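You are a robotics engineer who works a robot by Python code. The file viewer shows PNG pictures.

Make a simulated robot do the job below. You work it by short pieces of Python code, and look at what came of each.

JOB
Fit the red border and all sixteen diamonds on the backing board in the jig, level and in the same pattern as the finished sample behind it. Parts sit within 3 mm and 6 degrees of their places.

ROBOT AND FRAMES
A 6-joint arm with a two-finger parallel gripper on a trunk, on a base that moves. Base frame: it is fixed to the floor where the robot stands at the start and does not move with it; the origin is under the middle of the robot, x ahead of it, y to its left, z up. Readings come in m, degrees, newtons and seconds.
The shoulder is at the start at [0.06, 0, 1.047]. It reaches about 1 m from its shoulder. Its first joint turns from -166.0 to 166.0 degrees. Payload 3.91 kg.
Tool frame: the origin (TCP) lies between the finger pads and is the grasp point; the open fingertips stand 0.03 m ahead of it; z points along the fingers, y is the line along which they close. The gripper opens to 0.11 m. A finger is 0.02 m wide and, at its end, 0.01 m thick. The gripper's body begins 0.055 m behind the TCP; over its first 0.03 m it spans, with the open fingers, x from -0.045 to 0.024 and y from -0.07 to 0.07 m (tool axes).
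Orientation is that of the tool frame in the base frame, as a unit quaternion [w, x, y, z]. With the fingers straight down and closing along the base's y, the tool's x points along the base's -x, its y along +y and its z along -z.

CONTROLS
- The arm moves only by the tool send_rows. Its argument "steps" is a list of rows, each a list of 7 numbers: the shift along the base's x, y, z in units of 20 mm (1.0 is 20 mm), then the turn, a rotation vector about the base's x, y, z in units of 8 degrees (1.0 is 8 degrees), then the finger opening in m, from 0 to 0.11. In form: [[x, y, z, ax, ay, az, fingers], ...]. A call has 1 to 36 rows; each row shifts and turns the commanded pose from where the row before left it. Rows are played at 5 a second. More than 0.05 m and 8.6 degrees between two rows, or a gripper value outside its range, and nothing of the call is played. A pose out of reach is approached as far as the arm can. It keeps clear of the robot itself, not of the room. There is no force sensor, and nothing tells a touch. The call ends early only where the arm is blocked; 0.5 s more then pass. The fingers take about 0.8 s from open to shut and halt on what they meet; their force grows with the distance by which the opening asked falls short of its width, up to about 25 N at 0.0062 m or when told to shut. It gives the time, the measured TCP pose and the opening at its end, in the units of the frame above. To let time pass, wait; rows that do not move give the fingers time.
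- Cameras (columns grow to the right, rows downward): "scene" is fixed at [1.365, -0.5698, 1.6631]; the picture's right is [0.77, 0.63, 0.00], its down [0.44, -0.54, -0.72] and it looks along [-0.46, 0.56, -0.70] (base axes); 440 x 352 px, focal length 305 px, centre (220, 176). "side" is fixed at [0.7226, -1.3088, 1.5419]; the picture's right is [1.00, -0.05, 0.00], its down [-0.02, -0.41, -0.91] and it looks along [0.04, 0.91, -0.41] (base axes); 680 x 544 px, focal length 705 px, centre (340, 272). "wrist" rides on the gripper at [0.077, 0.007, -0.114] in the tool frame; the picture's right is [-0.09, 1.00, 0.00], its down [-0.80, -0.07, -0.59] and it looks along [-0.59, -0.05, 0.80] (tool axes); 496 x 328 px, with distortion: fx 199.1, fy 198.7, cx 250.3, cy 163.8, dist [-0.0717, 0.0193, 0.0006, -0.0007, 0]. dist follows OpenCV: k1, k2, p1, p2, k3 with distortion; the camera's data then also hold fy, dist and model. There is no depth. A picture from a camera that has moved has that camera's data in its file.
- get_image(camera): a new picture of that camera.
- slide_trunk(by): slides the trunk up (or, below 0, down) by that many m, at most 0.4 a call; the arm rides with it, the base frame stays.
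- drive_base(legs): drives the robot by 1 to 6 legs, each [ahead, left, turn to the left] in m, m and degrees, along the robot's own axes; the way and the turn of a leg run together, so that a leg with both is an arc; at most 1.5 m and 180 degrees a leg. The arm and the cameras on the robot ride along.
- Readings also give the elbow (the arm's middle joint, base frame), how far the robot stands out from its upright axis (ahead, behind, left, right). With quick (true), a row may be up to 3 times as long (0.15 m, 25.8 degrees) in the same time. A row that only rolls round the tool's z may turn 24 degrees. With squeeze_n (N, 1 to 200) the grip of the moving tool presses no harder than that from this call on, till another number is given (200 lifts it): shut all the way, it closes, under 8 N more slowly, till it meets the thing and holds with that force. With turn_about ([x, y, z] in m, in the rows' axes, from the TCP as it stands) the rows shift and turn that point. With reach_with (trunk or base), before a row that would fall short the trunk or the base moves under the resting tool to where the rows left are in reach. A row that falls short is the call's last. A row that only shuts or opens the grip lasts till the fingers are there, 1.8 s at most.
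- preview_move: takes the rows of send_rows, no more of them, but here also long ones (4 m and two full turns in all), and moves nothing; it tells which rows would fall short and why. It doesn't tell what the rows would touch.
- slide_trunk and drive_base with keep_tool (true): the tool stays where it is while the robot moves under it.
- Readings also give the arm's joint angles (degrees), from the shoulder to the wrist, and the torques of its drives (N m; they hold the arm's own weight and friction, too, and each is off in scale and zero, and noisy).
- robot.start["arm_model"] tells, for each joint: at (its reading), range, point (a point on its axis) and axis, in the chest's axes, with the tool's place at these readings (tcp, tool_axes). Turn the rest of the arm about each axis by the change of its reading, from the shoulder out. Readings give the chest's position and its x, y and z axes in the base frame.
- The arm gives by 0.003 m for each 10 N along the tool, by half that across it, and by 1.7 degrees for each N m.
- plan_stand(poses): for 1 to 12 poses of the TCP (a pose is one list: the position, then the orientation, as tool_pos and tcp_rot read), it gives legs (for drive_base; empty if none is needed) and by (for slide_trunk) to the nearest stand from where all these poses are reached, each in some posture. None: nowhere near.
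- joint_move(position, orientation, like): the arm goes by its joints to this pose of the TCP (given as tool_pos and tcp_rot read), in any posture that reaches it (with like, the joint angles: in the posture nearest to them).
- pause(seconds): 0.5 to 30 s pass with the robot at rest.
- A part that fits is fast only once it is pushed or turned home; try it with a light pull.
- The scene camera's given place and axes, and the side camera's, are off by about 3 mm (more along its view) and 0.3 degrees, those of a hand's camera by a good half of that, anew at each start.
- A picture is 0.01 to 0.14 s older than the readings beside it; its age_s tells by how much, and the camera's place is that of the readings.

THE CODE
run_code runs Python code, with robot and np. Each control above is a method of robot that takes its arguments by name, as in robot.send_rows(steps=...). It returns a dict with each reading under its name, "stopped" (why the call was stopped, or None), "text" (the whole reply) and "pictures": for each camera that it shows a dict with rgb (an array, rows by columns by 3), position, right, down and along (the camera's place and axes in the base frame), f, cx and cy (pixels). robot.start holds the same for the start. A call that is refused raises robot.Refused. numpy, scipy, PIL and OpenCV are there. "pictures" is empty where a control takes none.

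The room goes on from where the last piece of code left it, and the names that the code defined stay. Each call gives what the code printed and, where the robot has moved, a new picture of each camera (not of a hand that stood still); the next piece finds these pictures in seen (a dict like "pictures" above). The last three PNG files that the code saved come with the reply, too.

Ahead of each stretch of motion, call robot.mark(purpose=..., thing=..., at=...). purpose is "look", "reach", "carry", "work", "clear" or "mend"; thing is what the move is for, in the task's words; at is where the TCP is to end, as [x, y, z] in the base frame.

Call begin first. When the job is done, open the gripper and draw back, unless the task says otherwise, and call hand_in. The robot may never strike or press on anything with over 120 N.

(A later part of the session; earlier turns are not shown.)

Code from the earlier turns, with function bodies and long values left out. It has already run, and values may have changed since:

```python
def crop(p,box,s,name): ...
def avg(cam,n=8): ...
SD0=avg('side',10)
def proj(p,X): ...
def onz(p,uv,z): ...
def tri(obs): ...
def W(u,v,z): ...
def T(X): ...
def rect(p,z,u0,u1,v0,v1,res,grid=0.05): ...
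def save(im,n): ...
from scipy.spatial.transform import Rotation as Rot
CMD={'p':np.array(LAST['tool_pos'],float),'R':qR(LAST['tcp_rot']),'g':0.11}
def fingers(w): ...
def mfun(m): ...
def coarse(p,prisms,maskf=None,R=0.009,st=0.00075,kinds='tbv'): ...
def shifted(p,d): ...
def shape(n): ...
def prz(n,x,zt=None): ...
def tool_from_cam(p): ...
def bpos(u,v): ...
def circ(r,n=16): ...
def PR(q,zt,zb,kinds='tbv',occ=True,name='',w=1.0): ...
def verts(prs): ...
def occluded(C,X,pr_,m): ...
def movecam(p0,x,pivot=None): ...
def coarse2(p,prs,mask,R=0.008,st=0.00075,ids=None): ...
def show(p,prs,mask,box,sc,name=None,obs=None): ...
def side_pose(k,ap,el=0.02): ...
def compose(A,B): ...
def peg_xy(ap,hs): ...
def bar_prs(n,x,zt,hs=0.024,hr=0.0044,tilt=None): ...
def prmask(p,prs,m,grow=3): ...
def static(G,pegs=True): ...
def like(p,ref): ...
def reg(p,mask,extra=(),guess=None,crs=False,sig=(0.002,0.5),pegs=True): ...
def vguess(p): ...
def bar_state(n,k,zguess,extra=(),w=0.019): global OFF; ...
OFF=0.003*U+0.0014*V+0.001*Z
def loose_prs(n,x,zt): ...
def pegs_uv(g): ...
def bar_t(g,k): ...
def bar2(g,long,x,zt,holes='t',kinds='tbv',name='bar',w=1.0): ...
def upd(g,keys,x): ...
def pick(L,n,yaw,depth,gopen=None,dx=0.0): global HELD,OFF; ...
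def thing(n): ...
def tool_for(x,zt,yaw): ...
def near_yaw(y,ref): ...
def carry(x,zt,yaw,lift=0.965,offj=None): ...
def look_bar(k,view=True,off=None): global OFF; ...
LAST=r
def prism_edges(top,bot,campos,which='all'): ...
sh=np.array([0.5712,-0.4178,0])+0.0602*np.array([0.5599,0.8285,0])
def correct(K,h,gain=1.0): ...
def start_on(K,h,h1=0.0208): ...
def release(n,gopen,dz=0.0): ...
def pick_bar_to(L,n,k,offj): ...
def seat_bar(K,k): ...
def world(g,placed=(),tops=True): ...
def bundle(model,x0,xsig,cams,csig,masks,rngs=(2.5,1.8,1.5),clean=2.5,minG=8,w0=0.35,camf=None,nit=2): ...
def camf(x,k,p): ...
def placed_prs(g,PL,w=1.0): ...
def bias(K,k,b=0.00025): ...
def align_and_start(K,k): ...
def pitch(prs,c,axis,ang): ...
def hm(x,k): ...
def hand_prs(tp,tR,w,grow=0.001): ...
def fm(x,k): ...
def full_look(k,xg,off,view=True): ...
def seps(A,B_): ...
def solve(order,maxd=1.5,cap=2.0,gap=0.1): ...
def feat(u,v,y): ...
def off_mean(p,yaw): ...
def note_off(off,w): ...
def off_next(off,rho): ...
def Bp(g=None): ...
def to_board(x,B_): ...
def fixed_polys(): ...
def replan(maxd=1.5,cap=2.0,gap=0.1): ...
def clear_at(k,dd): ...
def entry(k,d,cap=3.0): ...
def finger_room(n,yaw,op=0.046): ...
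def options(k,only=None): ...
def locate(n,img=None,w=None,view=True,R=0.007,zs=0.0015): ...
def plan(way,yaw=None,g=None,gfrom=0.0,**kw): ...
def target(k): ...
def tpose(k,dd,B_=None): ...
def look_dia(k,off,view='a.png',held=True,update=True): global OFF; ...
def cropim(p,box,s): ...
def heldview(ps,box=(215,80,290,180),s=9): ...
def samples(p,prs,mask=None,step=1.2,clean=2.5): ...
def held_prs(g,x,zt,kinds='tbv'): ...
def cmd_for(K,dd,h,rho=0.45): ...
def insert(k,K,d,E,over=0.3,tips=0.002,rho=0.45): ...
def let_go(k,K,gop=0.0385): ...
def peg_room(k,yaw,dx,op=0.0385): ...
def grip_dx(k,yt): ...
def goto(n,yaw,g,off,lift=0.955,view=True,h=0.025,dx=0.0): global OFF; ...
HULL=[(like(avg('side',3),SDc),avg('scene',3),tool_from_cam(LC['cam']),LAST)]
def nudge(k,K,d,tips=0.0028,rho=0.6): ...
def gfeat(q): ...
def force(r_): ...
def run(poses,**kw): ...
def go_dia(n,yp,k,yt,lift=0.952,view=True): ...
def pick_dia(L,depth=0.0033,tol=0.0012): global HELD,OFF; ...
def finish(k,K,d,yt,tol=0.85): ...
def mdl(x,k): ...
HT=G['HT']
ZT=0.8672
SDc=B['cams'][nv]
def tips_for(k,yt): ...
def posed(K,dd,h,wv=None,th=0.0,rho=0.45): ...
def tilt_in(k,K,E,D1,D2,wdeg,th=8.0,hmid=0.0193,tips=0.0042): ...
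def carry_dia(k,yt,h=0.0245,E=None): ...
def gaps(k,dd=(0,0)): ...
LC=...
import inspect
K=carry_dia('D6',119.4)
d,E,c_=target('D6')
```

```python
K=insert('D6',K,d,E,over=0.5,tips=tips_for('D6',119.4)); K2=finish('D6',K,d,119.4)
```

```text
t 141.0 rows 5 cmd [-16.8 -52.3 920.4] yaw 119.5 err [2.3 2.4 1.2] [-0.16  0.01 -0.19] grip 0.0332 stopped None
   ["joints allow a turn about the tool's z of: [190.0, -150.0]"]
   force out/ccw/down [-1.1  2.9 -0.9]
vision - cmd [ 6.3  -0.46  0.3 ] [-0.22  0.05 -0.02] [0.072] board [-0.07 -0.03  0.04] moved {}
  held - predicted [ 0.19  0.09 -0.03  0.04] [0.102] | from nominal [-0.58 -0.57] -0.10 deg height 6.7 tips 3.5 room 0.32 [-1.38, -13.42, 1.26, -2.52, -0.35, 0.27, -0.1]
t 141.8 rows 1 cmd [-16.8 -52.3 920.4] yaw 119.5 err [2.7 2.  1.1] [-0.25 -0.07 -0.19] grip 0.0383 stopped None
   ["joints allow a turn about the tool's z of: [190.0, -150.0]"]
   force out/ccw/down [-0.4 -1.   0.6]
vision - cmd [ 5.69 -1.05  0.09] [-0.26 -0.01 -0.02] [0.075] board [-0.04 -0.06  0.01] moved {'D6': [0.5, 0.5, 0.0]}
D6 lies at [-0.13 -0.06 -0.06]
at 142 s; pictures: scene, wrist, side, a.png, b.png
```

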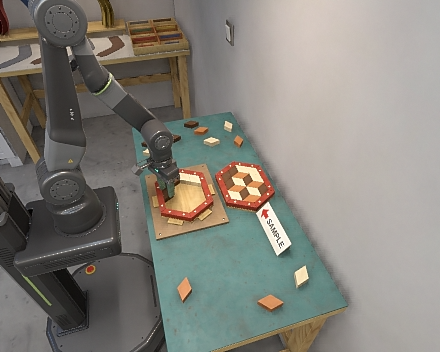

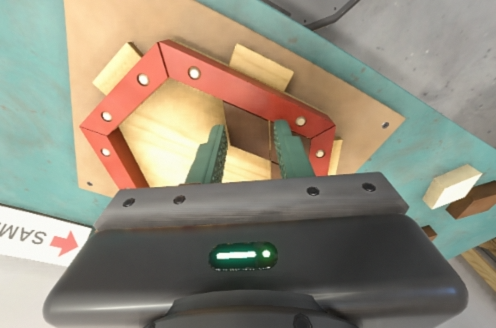

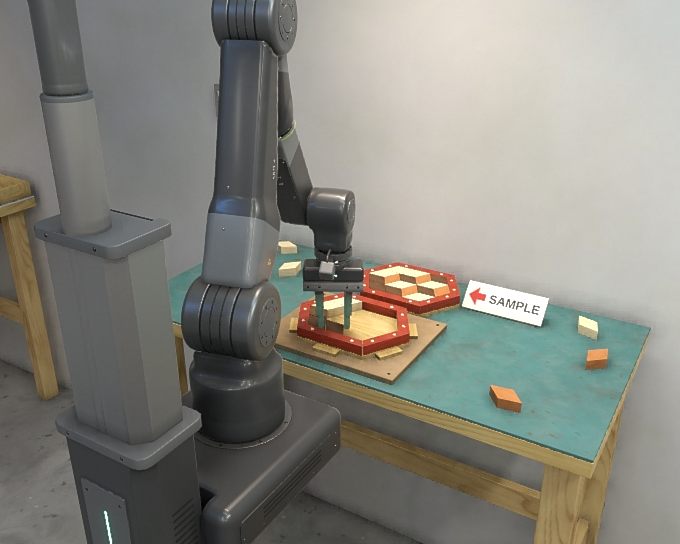

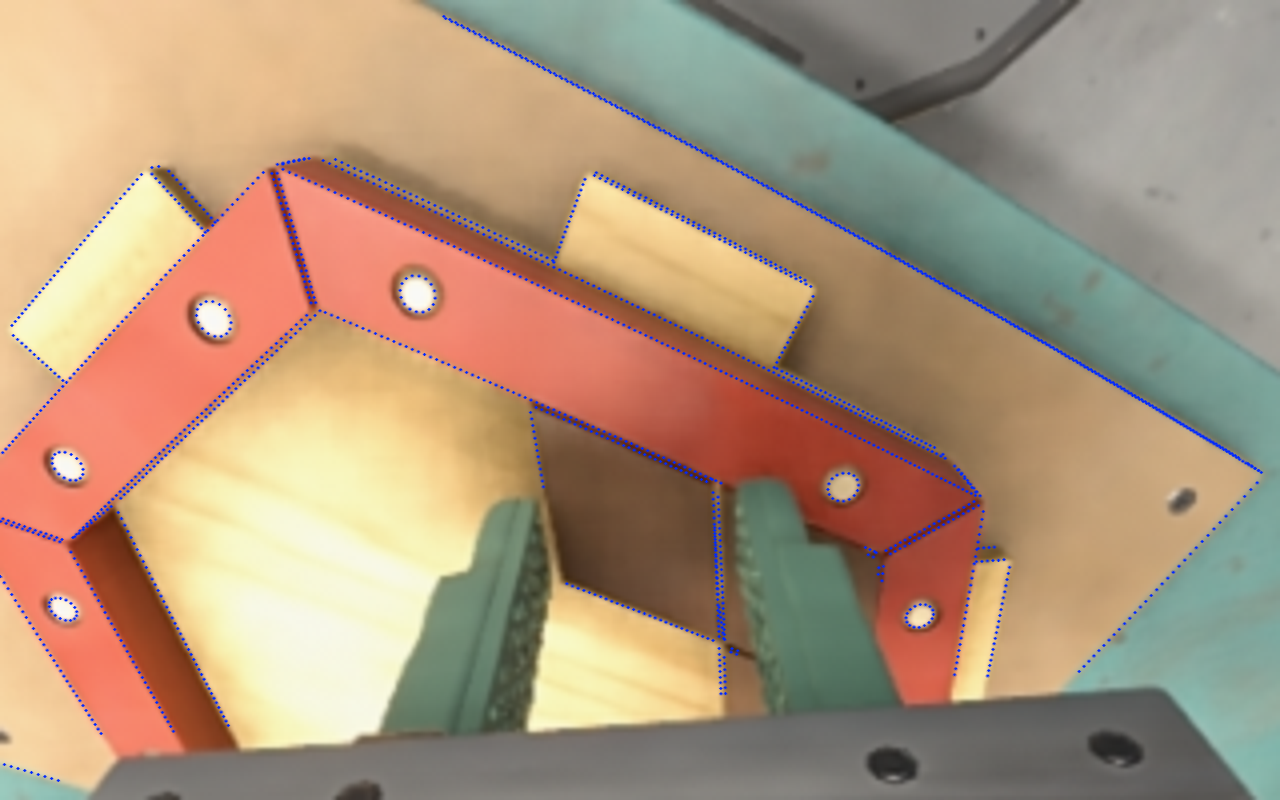

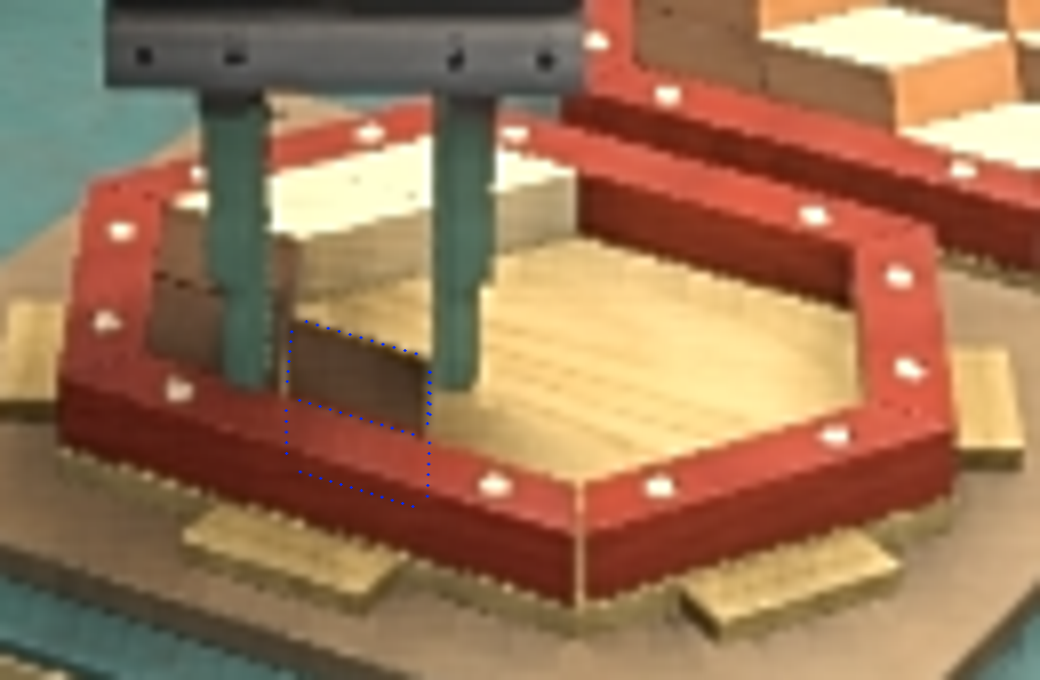

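```python
print(options('O2'))
print(type(HULL), HULL.keys() if isinstance(HULL,dict) else len(HULL))
print('shoulder',T(sh)); 
sc=avg('scene',6); sdn=avg('side',6)
print('scene',T(sc['position']),'side',T(sdn['position']))
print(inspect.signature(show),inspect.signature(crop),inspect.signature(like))
am=robot.start['arm_model']; print(am)
print({k:LAST[k] for k in LAST if k not in('pictures','text')})
```

```text
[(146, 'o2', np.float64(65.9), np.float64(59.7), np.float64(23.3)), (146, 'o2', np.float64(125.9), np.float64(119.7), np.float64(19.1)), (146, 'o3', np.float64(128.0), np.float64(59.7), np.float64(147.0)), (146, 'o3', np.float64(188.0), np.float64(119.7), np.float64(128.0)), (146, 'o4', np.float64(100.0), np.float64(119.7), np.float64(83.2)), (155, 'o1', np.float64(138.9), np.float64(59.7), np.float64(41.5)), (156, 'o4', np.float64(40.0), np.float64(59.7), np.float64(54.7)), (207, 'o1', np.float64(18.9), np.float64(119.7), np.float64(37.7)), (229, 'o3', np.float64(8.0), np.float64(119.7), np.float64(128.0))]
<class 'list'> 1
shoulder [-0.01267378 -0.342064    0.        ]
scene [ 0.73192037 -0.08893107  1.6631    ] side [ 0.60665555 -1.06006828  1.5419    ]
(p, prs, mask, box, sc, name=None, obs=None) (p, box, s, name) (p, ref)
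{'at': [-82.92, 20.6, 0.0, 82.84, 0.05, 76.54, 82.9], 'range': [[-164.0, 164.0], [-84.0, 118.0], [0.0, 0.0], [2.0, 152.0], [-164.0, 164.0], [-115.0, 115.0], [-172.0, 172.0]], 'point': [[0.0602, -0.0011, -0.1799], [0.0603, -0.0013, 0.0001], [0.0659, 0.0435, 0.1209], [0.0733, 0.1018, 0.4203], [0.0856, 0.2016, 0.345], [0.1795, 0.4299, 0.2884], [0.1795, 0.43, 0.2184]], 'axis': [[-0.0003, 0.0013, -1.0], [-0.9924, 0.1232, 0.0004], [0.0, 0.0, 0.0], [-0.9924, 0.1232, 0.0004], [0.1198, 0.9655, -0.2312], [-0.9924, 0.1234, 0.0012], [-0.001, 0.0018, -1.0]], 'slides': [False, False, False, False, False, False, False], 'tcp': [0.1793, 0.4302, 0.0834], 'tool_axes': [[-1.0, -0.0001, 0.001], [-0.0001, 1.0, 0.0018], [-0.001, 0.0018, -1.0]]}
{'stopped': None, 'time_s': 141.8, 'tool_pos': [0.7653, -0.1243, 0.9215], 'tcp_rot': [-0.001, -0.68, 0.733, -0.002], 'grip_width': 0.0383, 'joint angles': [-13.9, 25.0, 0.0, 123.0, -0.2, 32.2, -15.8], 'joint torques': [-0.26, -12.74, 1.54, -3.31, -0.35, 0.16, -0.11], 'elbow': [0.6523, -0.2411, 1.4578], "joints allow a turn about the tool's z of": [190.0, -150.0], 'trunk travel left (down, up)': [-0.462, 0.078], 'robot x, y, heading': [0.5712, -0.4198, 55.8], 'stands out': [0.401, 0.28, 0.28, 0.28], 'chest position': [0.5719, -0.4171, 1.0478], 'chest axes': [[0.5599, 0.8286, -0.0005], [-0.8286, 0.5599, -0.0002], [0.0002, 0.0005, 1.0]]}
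at 142 s; pictures: none, as the robot has not moved
```

```python
import cv2
from PIL import Image
print([ (list(x.keys()) if isinstance(x,dict) else x) for x in HULL[0]])
def fk(r_):
    am=robot.start['arm_model']; q=np.array(r_['joint angles']); R=Rot.identity(); t=np.zeros(3); pts=[];axs=[]
    for i in range(7):
        p0=np.array(am['point'][i]); a0=np.array(am['axis'][i]); pts.append(R.apply(p0)+t); axs.append(R.apply(a0))
        if np.linalg.norm(a0)>0:
            Ri=Rot.from_rotvec(a0*np.radians(q[i]-am['at'][i])); t=R.apply(p0-Ri.apply(p0))+t; R=R*Ri
    C=np.array(r_['chest axes']).T; c0=np.array(r_['chest position'])
    return np.array(pts)@C.T+c0,np.array(axs)@C.T,C@(R.apply(am['tcp'])+t)+c0
pts,axs,tcp=fk(LAST); print(pts.round(3),axs.round(2),tcp,LAST['tool_pos'])
def cyl(c,ax,r,l0,l1):
    e1=np.cross(ax,[0.3,0.2,0.9]); e1/=np.linalg.norm(e1); e2=np.cross(ax,e1); th=np.linspace(0,2*np.pi,60)
    return np.concatenate([c+ax*l+r*(np.outer(np.cos(th),e1)+np.outer(np.sin(th),e2)) for l in (l0,l1)])
def over(p,X,box,s,name):
    im=np.array(Image.fromarray(p['rgb']).crop(box).resize(((box[2]-box[0])*s,(box[3]-box[1])*s),Image.BICUBIC))
    im=(255*(im/255.)**0.7).astype(np.uint8)
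    for q in (proj(p,X)-box[:2])*s: cv2.circle(im,tuple(np.round(q).astype(int).tolist()),1,(255,255,0),-1)
    save(im,name)
X=cyl(pts[5]+OFF,axs[5],0.045,-0.05,0.05)
over(like(sdn,SDc),X,(260,140,400,340),6,'a.png'); over(sc,X,(110,95,200,205),10,'b.png')
```

```text
[['position', 'right', 'down', 'along', 'f', 'cx', 'cy', 'age_s', 'rgb', 'f32', 'std'], ['position', 'right', 'down', 'along', 'f', 'cx', 'cy', 'age_s', 'rgb', 'f32', 'std'], (array([0.75346048, 0.18972225, 0.9154245 ]), Rotation.from_matrix(array([[-1.89558248e-01, -9.81863039e-01, -3.55570351e-03],
                            [-9.81869477e-01,  1.89556985e-01,  6.91978411e-04],
                            [-5.41958660e-06,  3.62240697e-03, -9.99993439e-01]]))), ['stopped', 'text', 'time_s', 'tool_pos', 'tcp_rot', 'grip_width', 'joint angles', 'joint torques', 'elbow', "joints allow a turn about the tool's z of", 'trunk travel left (down, up)', 'robot x, y, heading', 'stands out', 'chest position', 'chest axes', 'pictures']]
[[ 0.606 -0.368  0.868]
 [ 0.607 -0.368  1.048]
 [ 0.626 -0.317  1.165]
 [ 0.654 -0.24   1.459]
 [ 0.661 -0.222  1.334]
 [ 0.766 -0.123  1.127]
 [ 0.766 -0.123  1.057]] [[-0.   -0.   -1.  ]
 [-0.94  0.34  0.  ]
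 [ 0.    0.    0.  ]
 [-0.94  0.34  0.  ]
 [ 0.18  0.5  -0.85]
 [-0.94  0.34 -0.  ]
 [-0.   -0.   -1.  ]] [ 0.76605961 -0.12365684  0.92182608] [0.7653, -0.1243, 0.9215]
at 142 s; pictures: a.png, b.png
```

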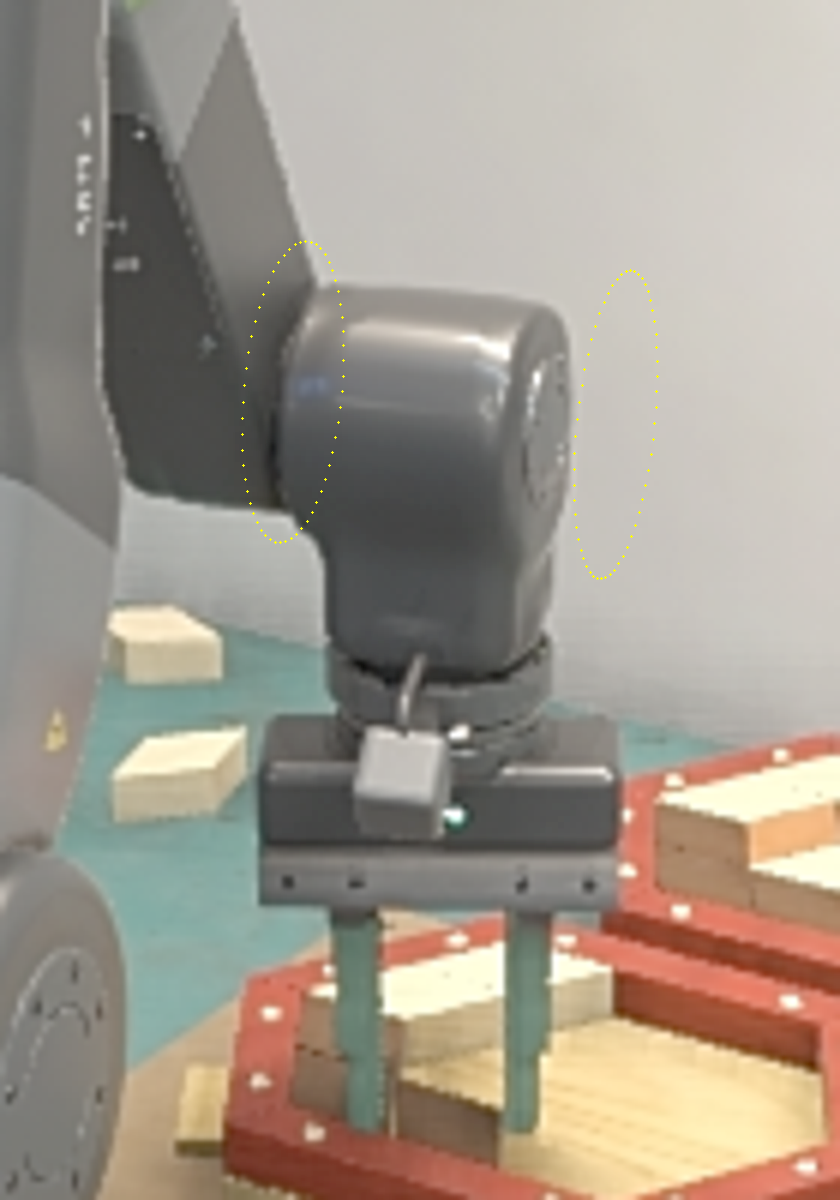

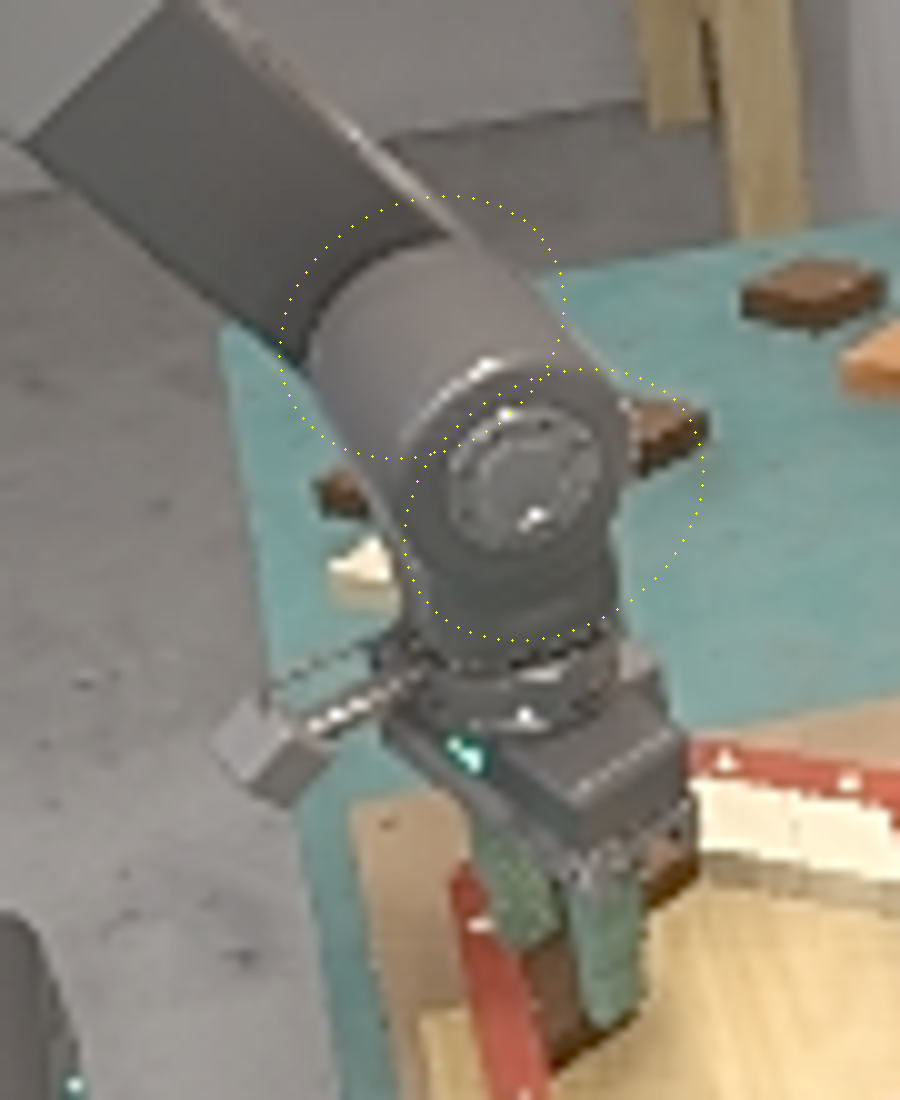

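```python
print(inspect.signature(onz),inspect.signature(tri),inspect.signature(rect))
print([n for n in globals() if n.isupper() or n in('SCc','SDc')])
sdl=like(sdn,SDc)
scl=like(sc,SCc) if 'SCc' in globals() else sc
zt0=ZT-HT
X=np.concatenate([[W(u,v,zt0) for u in np.linspace(-0.6,0.6,100)] for v in (0.33,0.35,0.37)])
over(scl,X,(190,90,360,330),5,'a.png'); over(sdl,X,(260,220,680,360),4,'b.png')
tp=np.array(CMD['p'])+OFF; tR=CMD['R']
def boxpts(x0,x1,y0,y1,z0,z1):
    out=[]; t=np.linspace(0,1,25)
    for a_ in (x0,x1):
        for b_ in (y0,y1): out.append(np.c_[0*t+a_,0*t+b_,z0+(z1-z0)*t])
        for c__ in (z0,z1): out.append(np.c_[0*t+a_,y0+(y1-y0)*t,0*t+c__])
    for b_ in (y0,y1):
        for c__ in (z0,z1): out.append(np.c_[x0+(x1-x0)*t,0*t+b_,0*t+c__])
    return np.concatenate(out)
X=tp+tR.apply(np.r_[boxpts(-0.024,0.024,-0.058,0.058,-0.105,-0.055),boxpts(-0.045,-0.024,-0.045,0.045,-0.075,-0.055)])
over(scl,X,(125,130,195,205),14,'c.png')
```

```text
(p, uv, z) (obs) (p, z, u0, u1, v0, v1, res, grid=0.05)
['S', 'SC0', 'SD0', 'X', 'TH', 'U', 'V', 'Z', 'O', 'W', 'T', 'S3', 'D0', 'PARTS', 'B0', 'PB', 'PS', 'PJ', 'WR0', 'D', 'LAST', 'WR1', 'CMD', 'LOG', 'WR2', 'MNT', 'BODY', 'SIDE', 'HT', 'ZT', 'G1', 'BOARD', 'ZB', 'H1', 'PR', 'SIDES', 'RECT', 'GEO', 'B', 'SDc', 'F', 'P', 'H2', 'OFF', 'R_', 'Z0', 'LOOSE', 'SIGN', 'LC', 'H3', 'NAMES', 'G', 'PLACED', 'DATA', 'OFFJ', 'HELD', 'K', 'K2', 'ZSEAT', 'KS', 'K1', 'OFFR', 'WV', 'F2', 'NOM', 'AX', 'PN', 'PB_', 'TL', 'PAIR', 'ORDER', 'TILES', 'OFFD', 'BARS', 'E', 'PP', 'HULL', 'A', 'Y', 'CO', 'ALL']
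at 142 s; pictures: a.png, b.png, c.png
```

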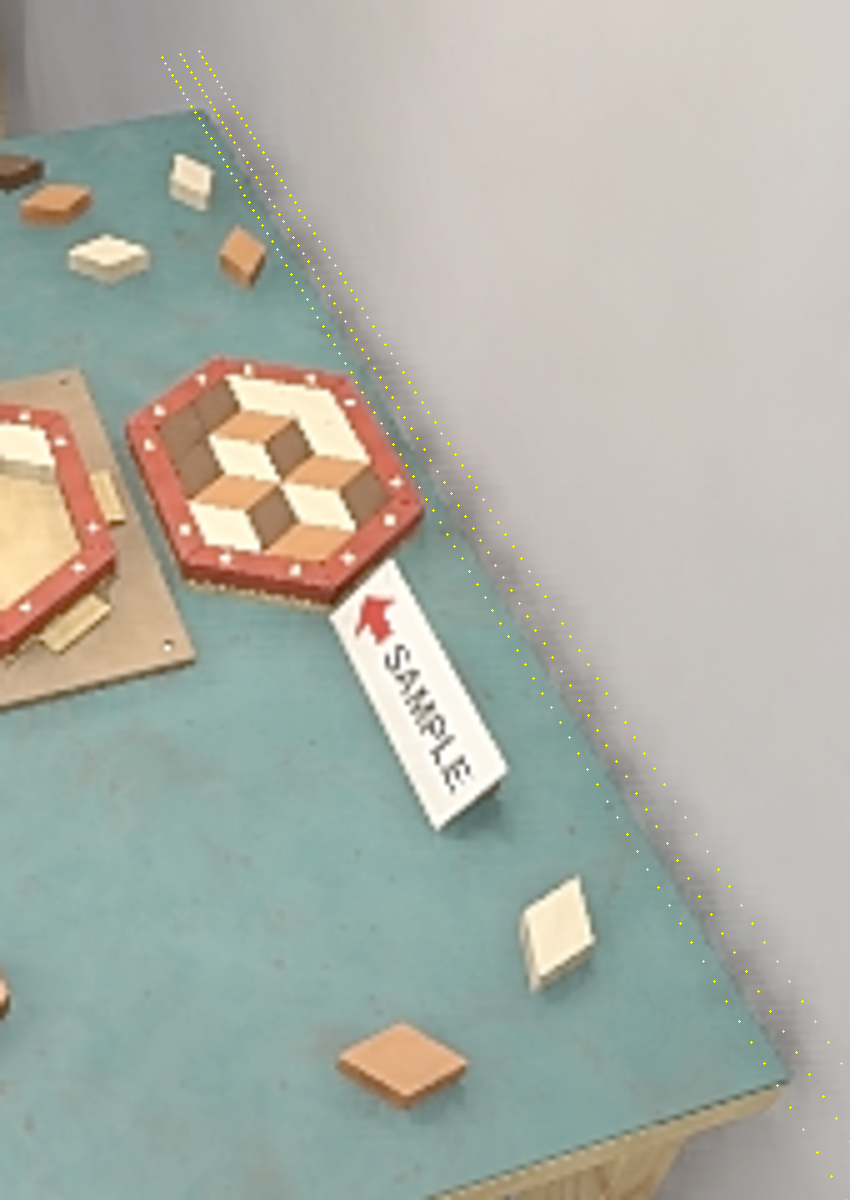

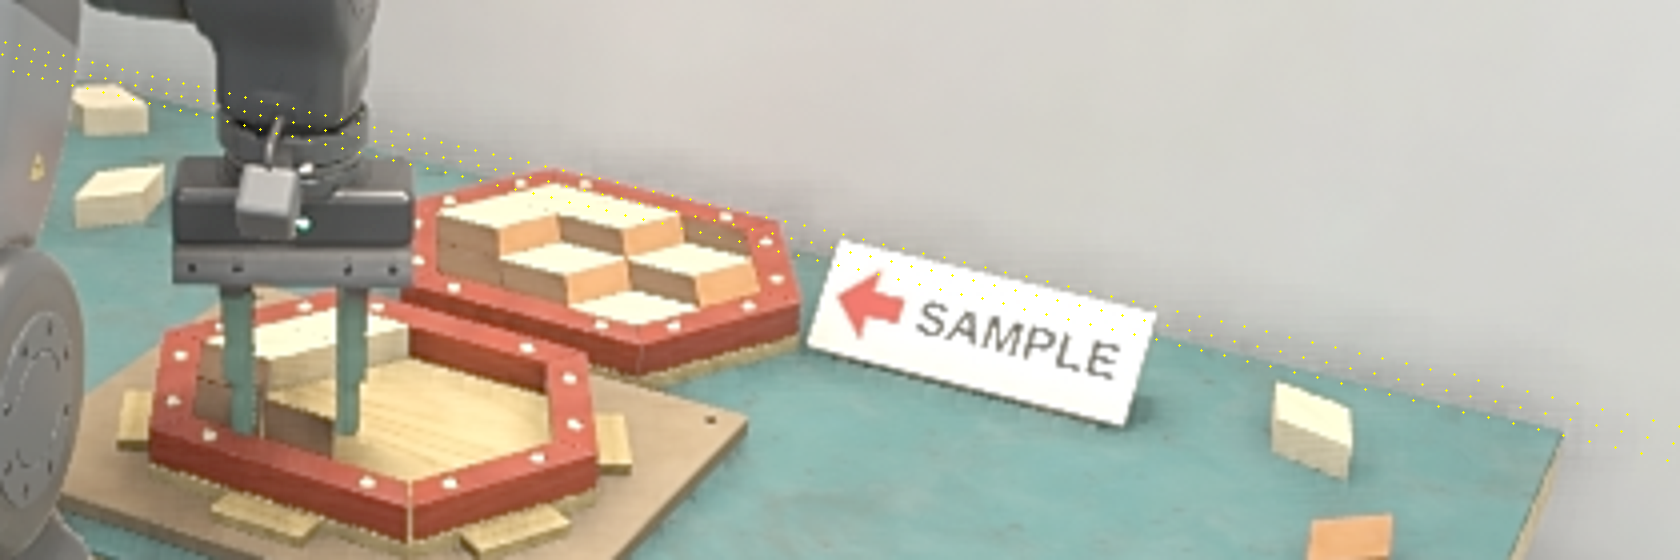

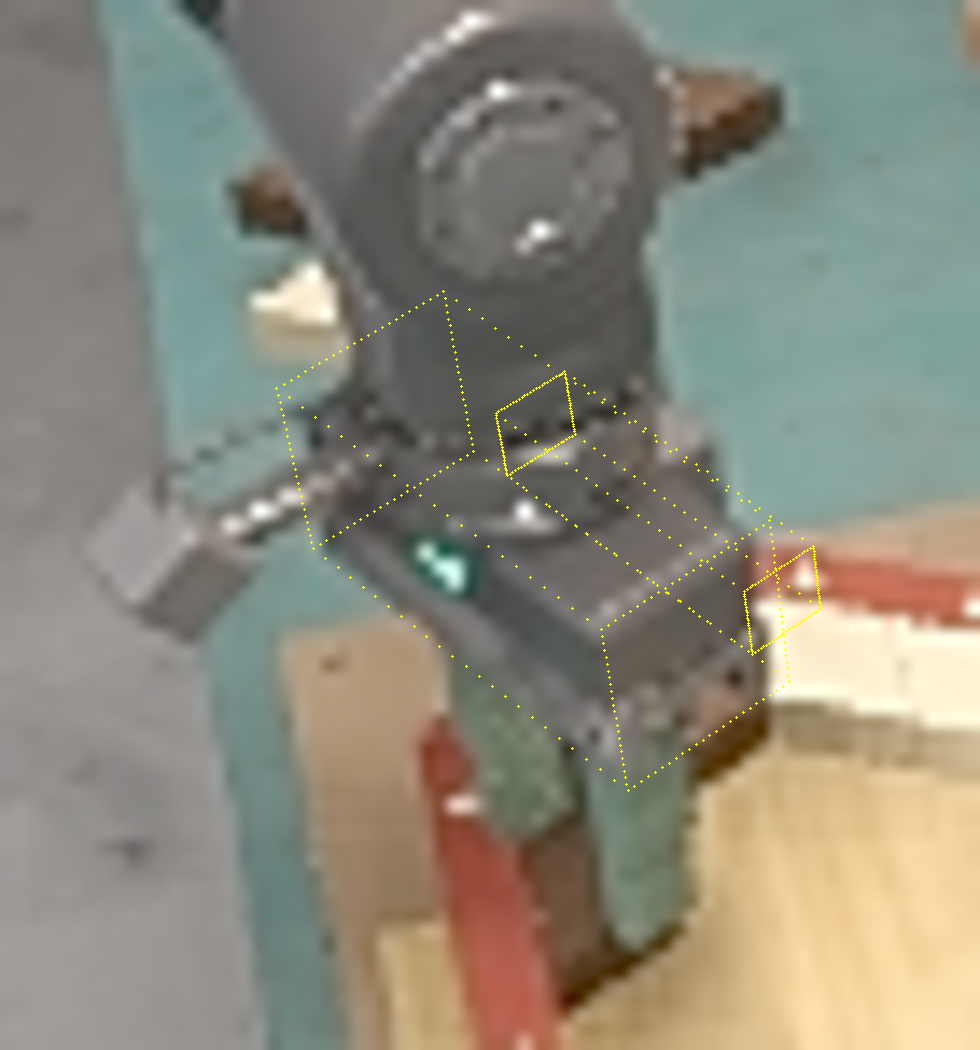

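```python
X=np.concatenate([[W(u,v,0) for u in np.linspace(-2.0,0.9,200)] for v in (0.34,0.36,0.38)])
over(scl,X,(290,290,380,352),12,'a.png')
over(scl,X,(150,0,260,140),8,'b.png')
p=like(SD0,SDc); over(p,X,(0,0,680,544),2,'c.png')
```

```text
at 142 s; pictures: a.png, b.png, c.png
```

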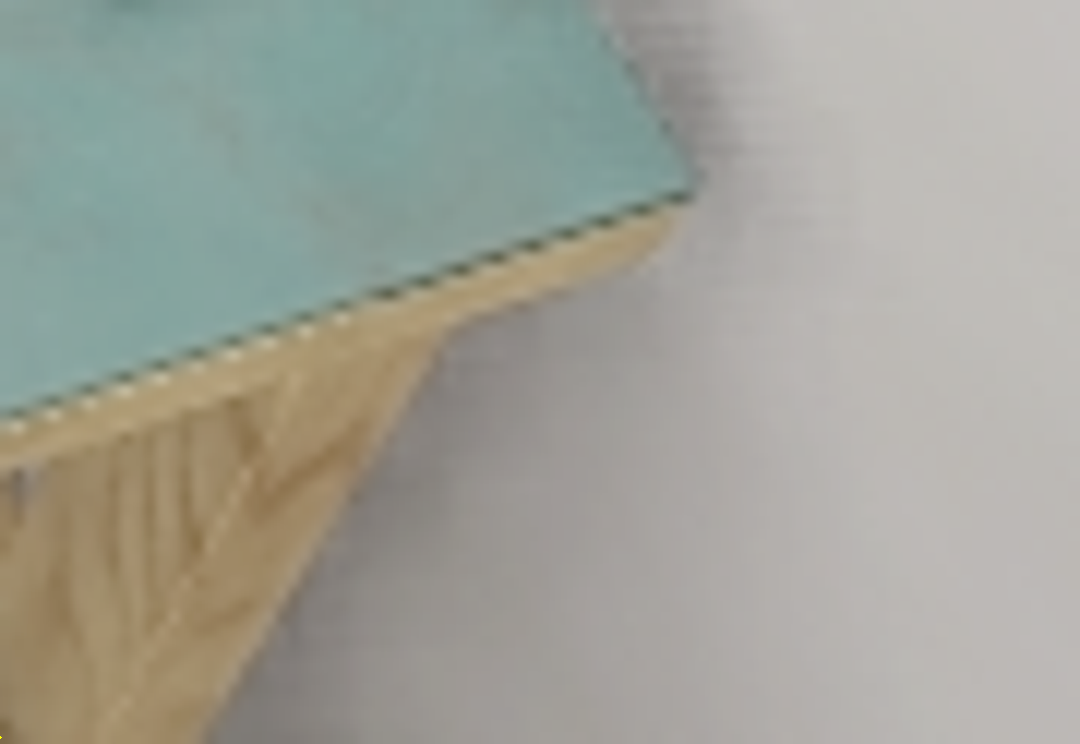

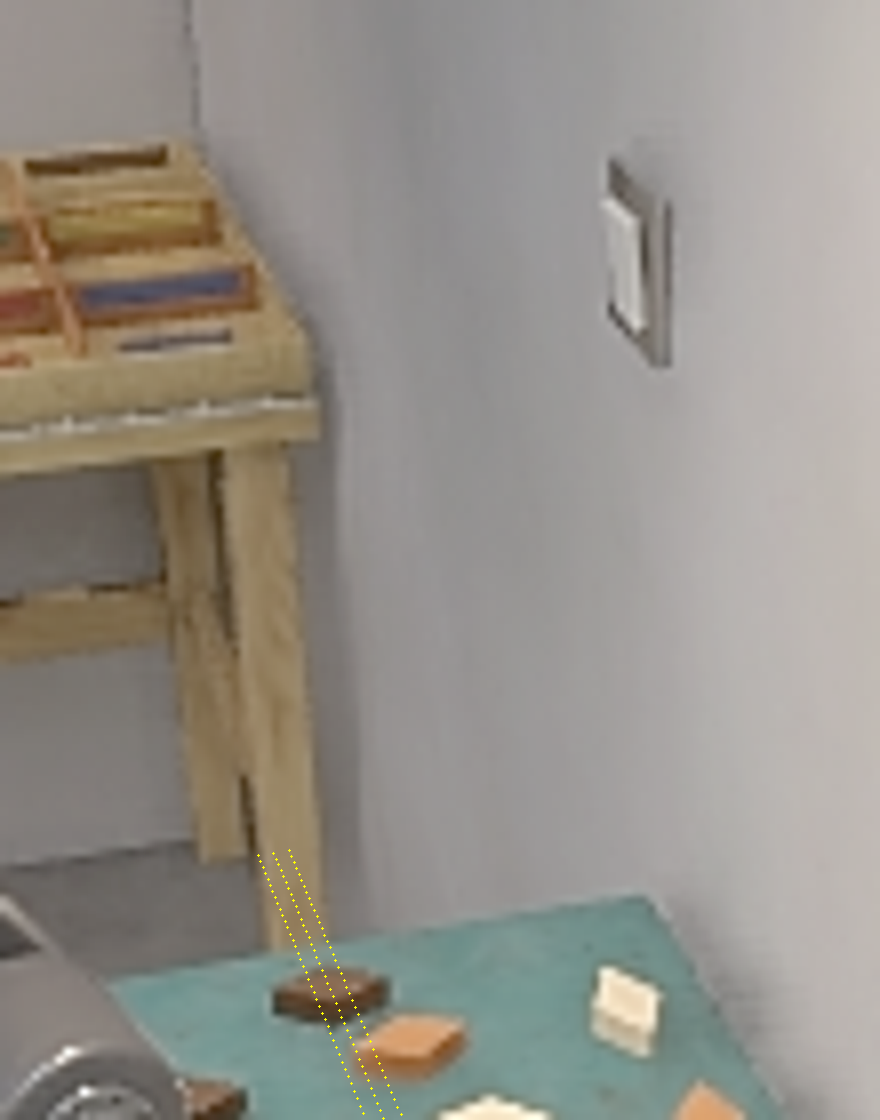

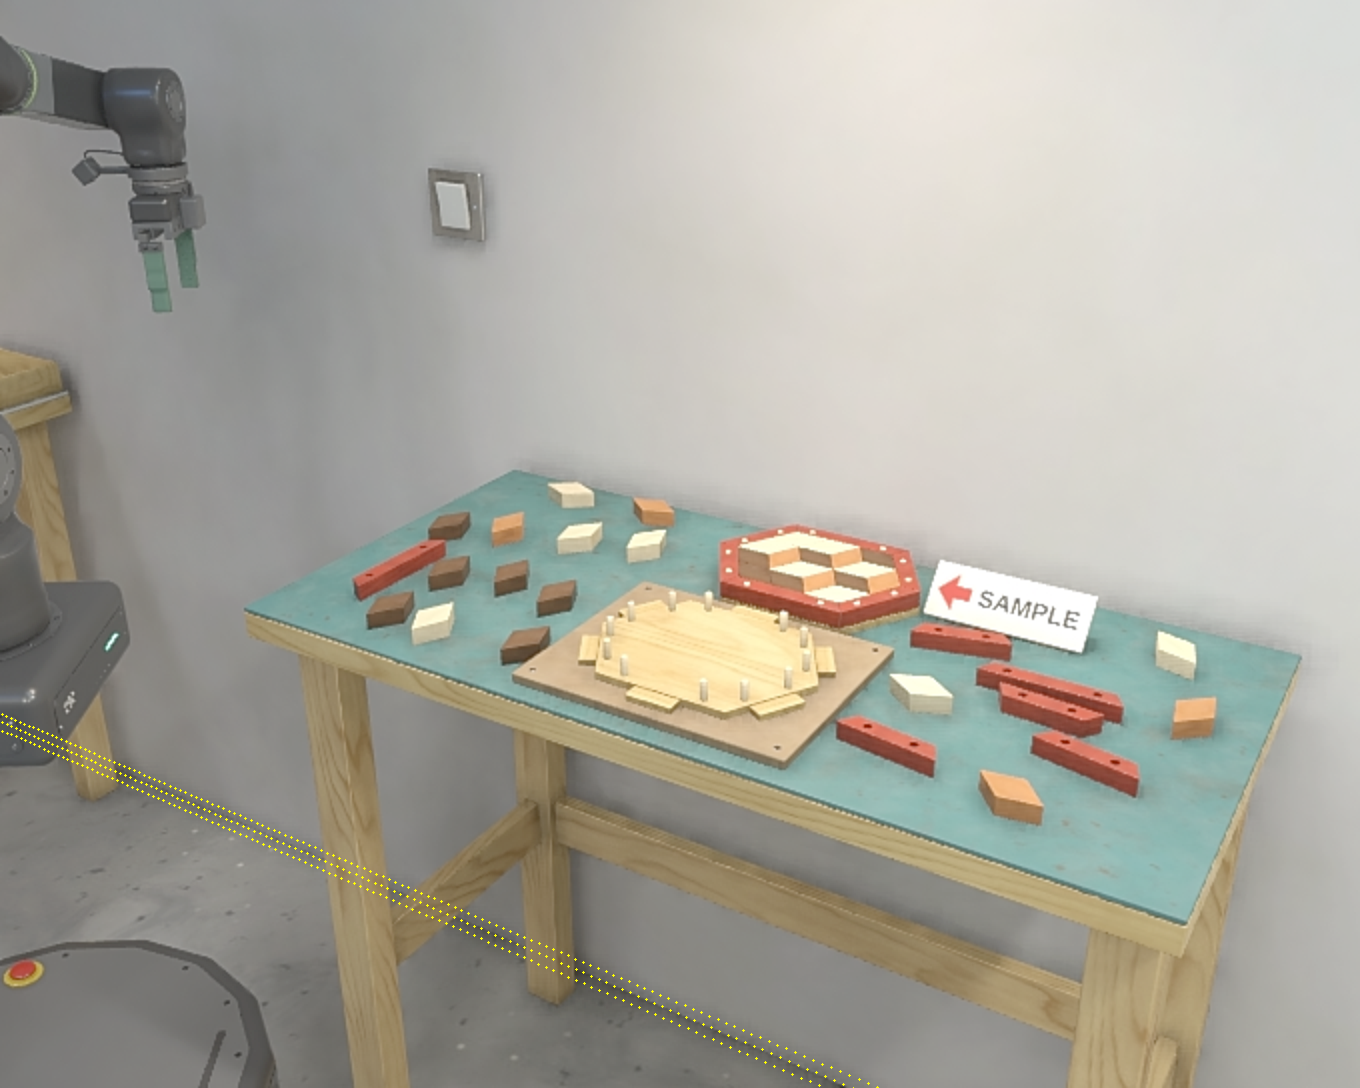

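```python
p=like(SD0,SDc)
over(p,np.zeros((0,3))+0,(205,75,255,130),16,'a.png') if False else crop(p,(205,75,255,130),16,'a.png')
crop(scl,(215,10,245,55),20,'b.png')
for a_,b_ in [((242.3,86.3),(150+671/8,200/8)),((243.2,120),(150+671/8,365/8))]:
    r=tri([(p,a_),(scl,b_)]); print(r, T(r[0] if isinstance(r,tuple) else r))
```

```text
(array([0.56152403, 0.49952416, 1.23517147]), [array([-0.23, -0.61]), array([0.06, 0.42])]) [-0.52945554  0.35599434  1.23517147]
(array([0.55815821, 0.50833459, 1.14843418]), [array([-0.19, -0.44]), array([0.04, 0.29])]) [-0.5371394   0.3614634   1.14843418]
at 142 s; pictures: a.png, b.png
```

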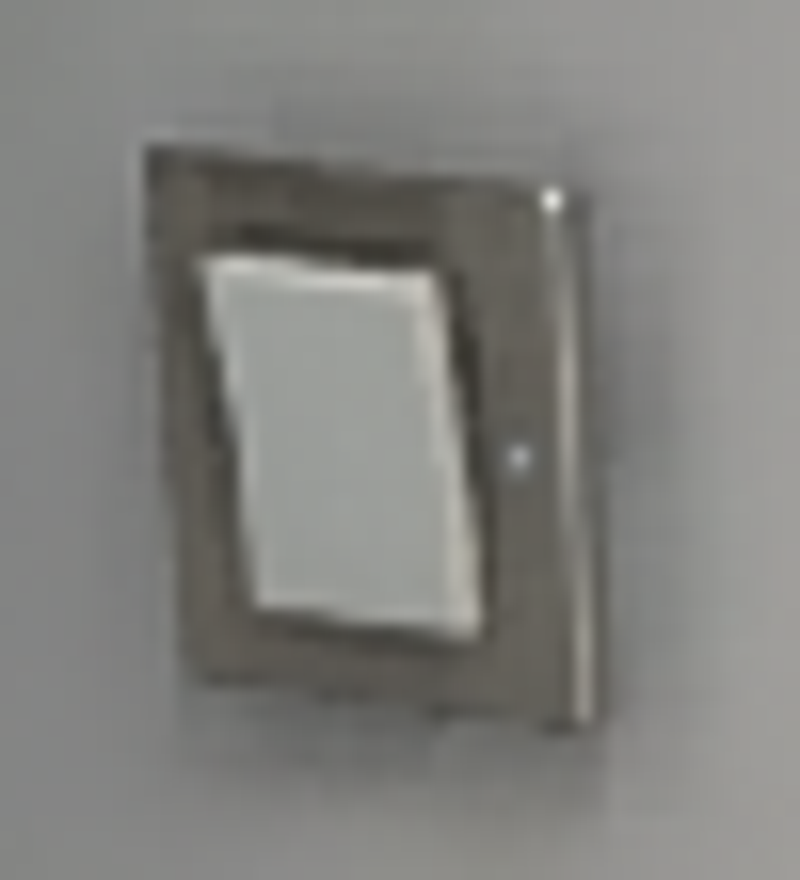

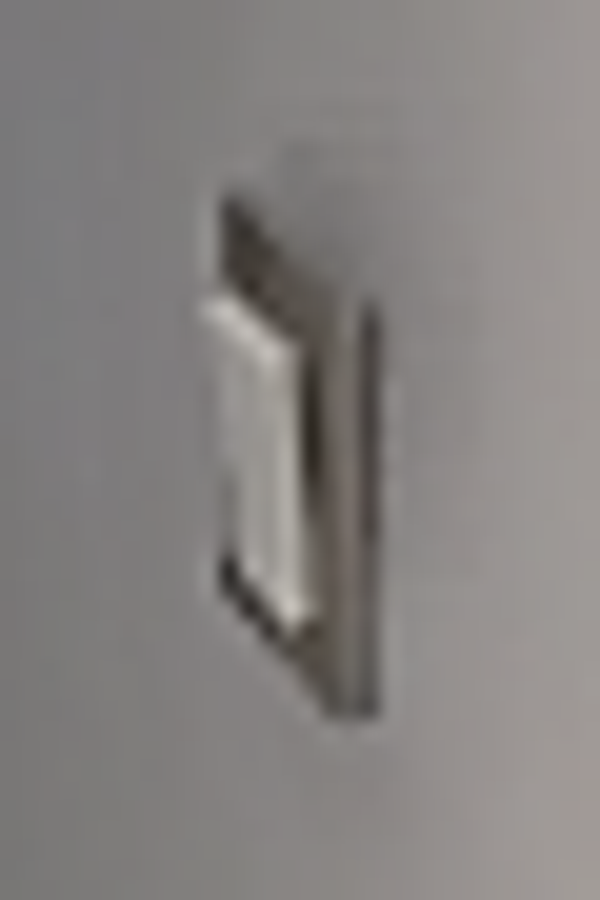

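```python
LC=go_dia('o1',138.9,'O2',59.7,view='c.png')
print(T(CMD['p']+LC['off']), LC['x'])
```

```text
t 145.6 rows 13 cmd [-249.9  292.6  917.4] yaw 138.9 err [1.  1.8 0.8] [-0.  -0.  -0.3] grip 0.0464 stopped None
   ["joints allow a turn about the tool's z of: [190.0, -150.0]"]
   force out/ccw/down [-0.1  0.3  0.1]
o1 vision - cmd [ 3.62 -2.15 -0.62] [-0.01  0.27 -0.13] [0.132] part moved [-0.77 -1.3   1.39] n 482 sdz 0.60
[-0.24623358  0.29048663  0.9168282 ] [-0.24591233  0.29117222 -0.16908786]
at 146 s; pictures: scene, wrist, side, c.png
```

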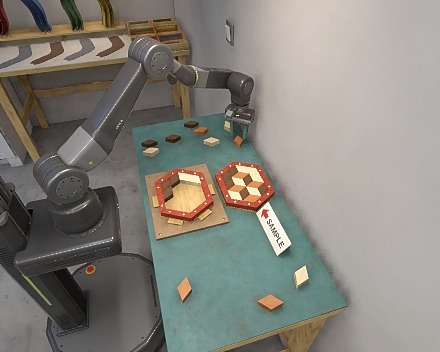

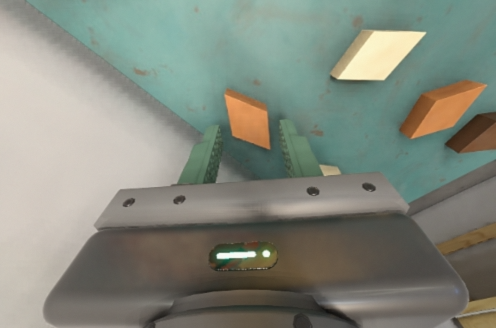

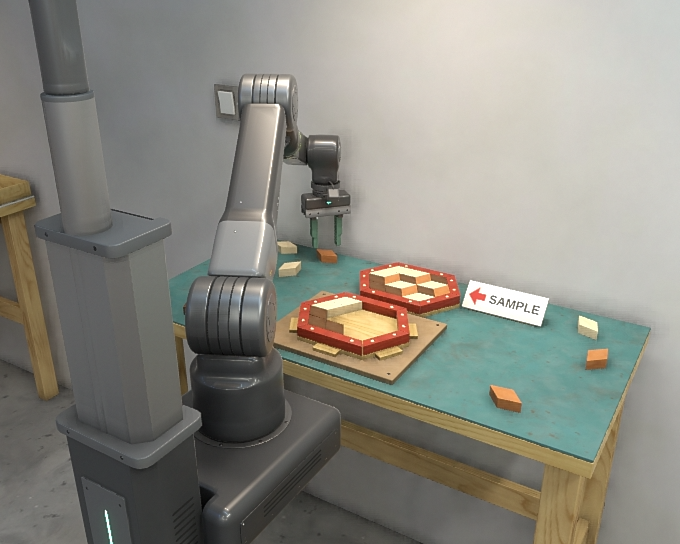

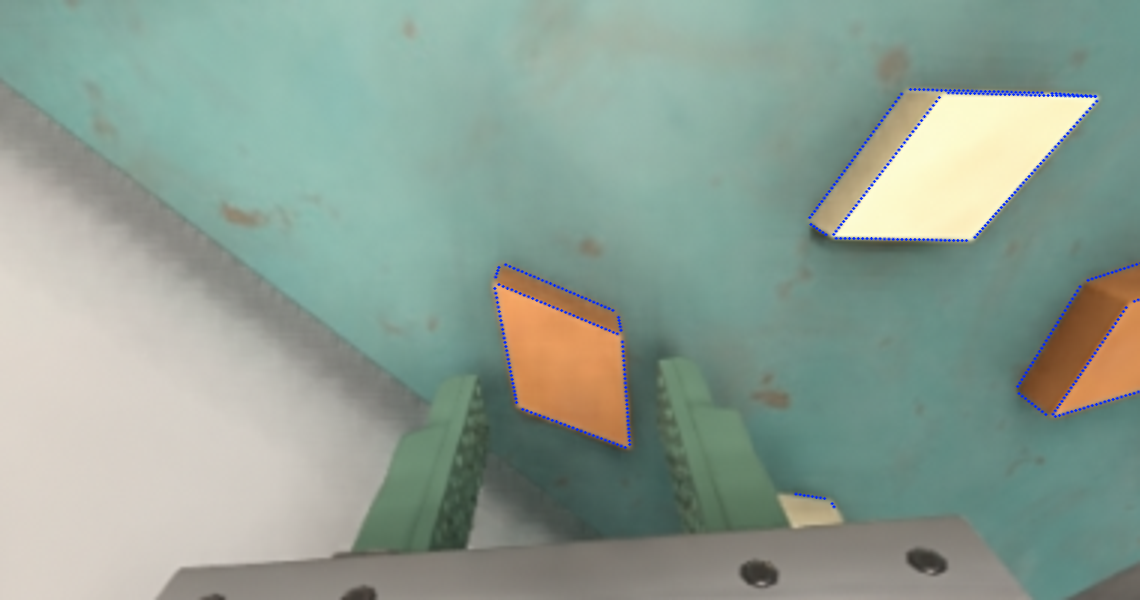

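```python
pick_dia(LC,depth=0.003); K=carry_dia('O2',59.7); d,E,c_=target('O2'); print(gaps('O2',d),gaps('O2',E))
```

```text
t 146.8 rows 4 cmd [-250.   292.4  893.8] yaw 140.4 err [4.3 1.1 0.9] [-0.32 -0.05 -0.54] grip 0.0464 stopped None
   ["joints allow a turn about the tool's z of: [190.0, -140.0]"]
   force out/ccw/down [ 0.   0.6 -0. ]
o1 vision - cmd [ 4.58 -3.08 -0.55] [-0.06  0.13 -0.29] [0.112] part moved [-0.41 -0.09 -0.09] n 464 sdz 0.46
t 148.0 rows 1 cmd [-250.   292.4  893.8] yaw 140.4 err [3.4 0.  0.8] [-0.18  0.14 -0.12] grip 0.0332 stopped None
   ["joints allow a turn about the tool's z of: [190.0, -140.0]"]
   force out/ccw/down [-0.1  0.3  0.4]
o1 vision - cmd [ 4.25 -2.65 -0.41] [-0.05  0.2  -0.06] [0.1] part moved [-0.72 -0.6  -0.89] n 408 sdz 0.55
held top centre in tool [-1.1  -0.13 26.15] angle 29.04 depth 3.8
O2 target [-0.75 -0.51] entry [4.75 1.89] room 3.05 later {'O3': 2.0, 'C2': 2.0, 'D1': 1.4, 'C6': 1.6, 'C4': 2.0, 'D3': 1.4, 'O1': 1.1, 'O4': 1.6, 'D2': 1.5, 'C5': 1.5}
t 151.6 rows 13 cmd [-40.9   2.6 937.1] yaw 60.1 err [4.1 5.6 1.7] [0.09 0.14 0.19] grip 0.0332 stopped None
   ["joints allow a turn about the tool's z of: [120.0, -210.0]"]
   force out/ccw/down [-0.1  0.6  0.2]
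vision - cmd [6.56 2.33 0.12] [0.1  0.36 0.2 ] [0.088] board [-0.26  0.01  0.07] moved {}
  held - predicted [-0.08  0.01  0.06 -0.06] [0.14] | from nominal [5.89 5.78] 0.18 deg height 23.8 tips 20.1 room 2.09 [-0.78, -15.0, 1.49, -4.41, -0.61, 0.05, -0.03]
O2 target [-0.76 -0.48] entry [4.74 1.92] room 3.02 later {'O3': 2.0, 'C2': 2.0, 'D1': 1.4, 'C6': 1.6, 'C4': 2.0, 'D3': 1.5, 'O1': 1.1, 'O4': 1.6, 'D2': 1.5, 'C5': 1.4}
{'C1': (90, 1.06), 'C3': (150, 0.1), 'D5': (270, 0.44), 'D4': (210, 0.1), 'D6': (330, 1.42)} {'C1': (150, 3.02), 'C3': (150, 3.66), 'D5': (210, 6.17), 'D4': (210, 6.06), 'D6': (270, 3.02)}
at 152 s; pictures: scene, wrist, side, b.png, a.png
```

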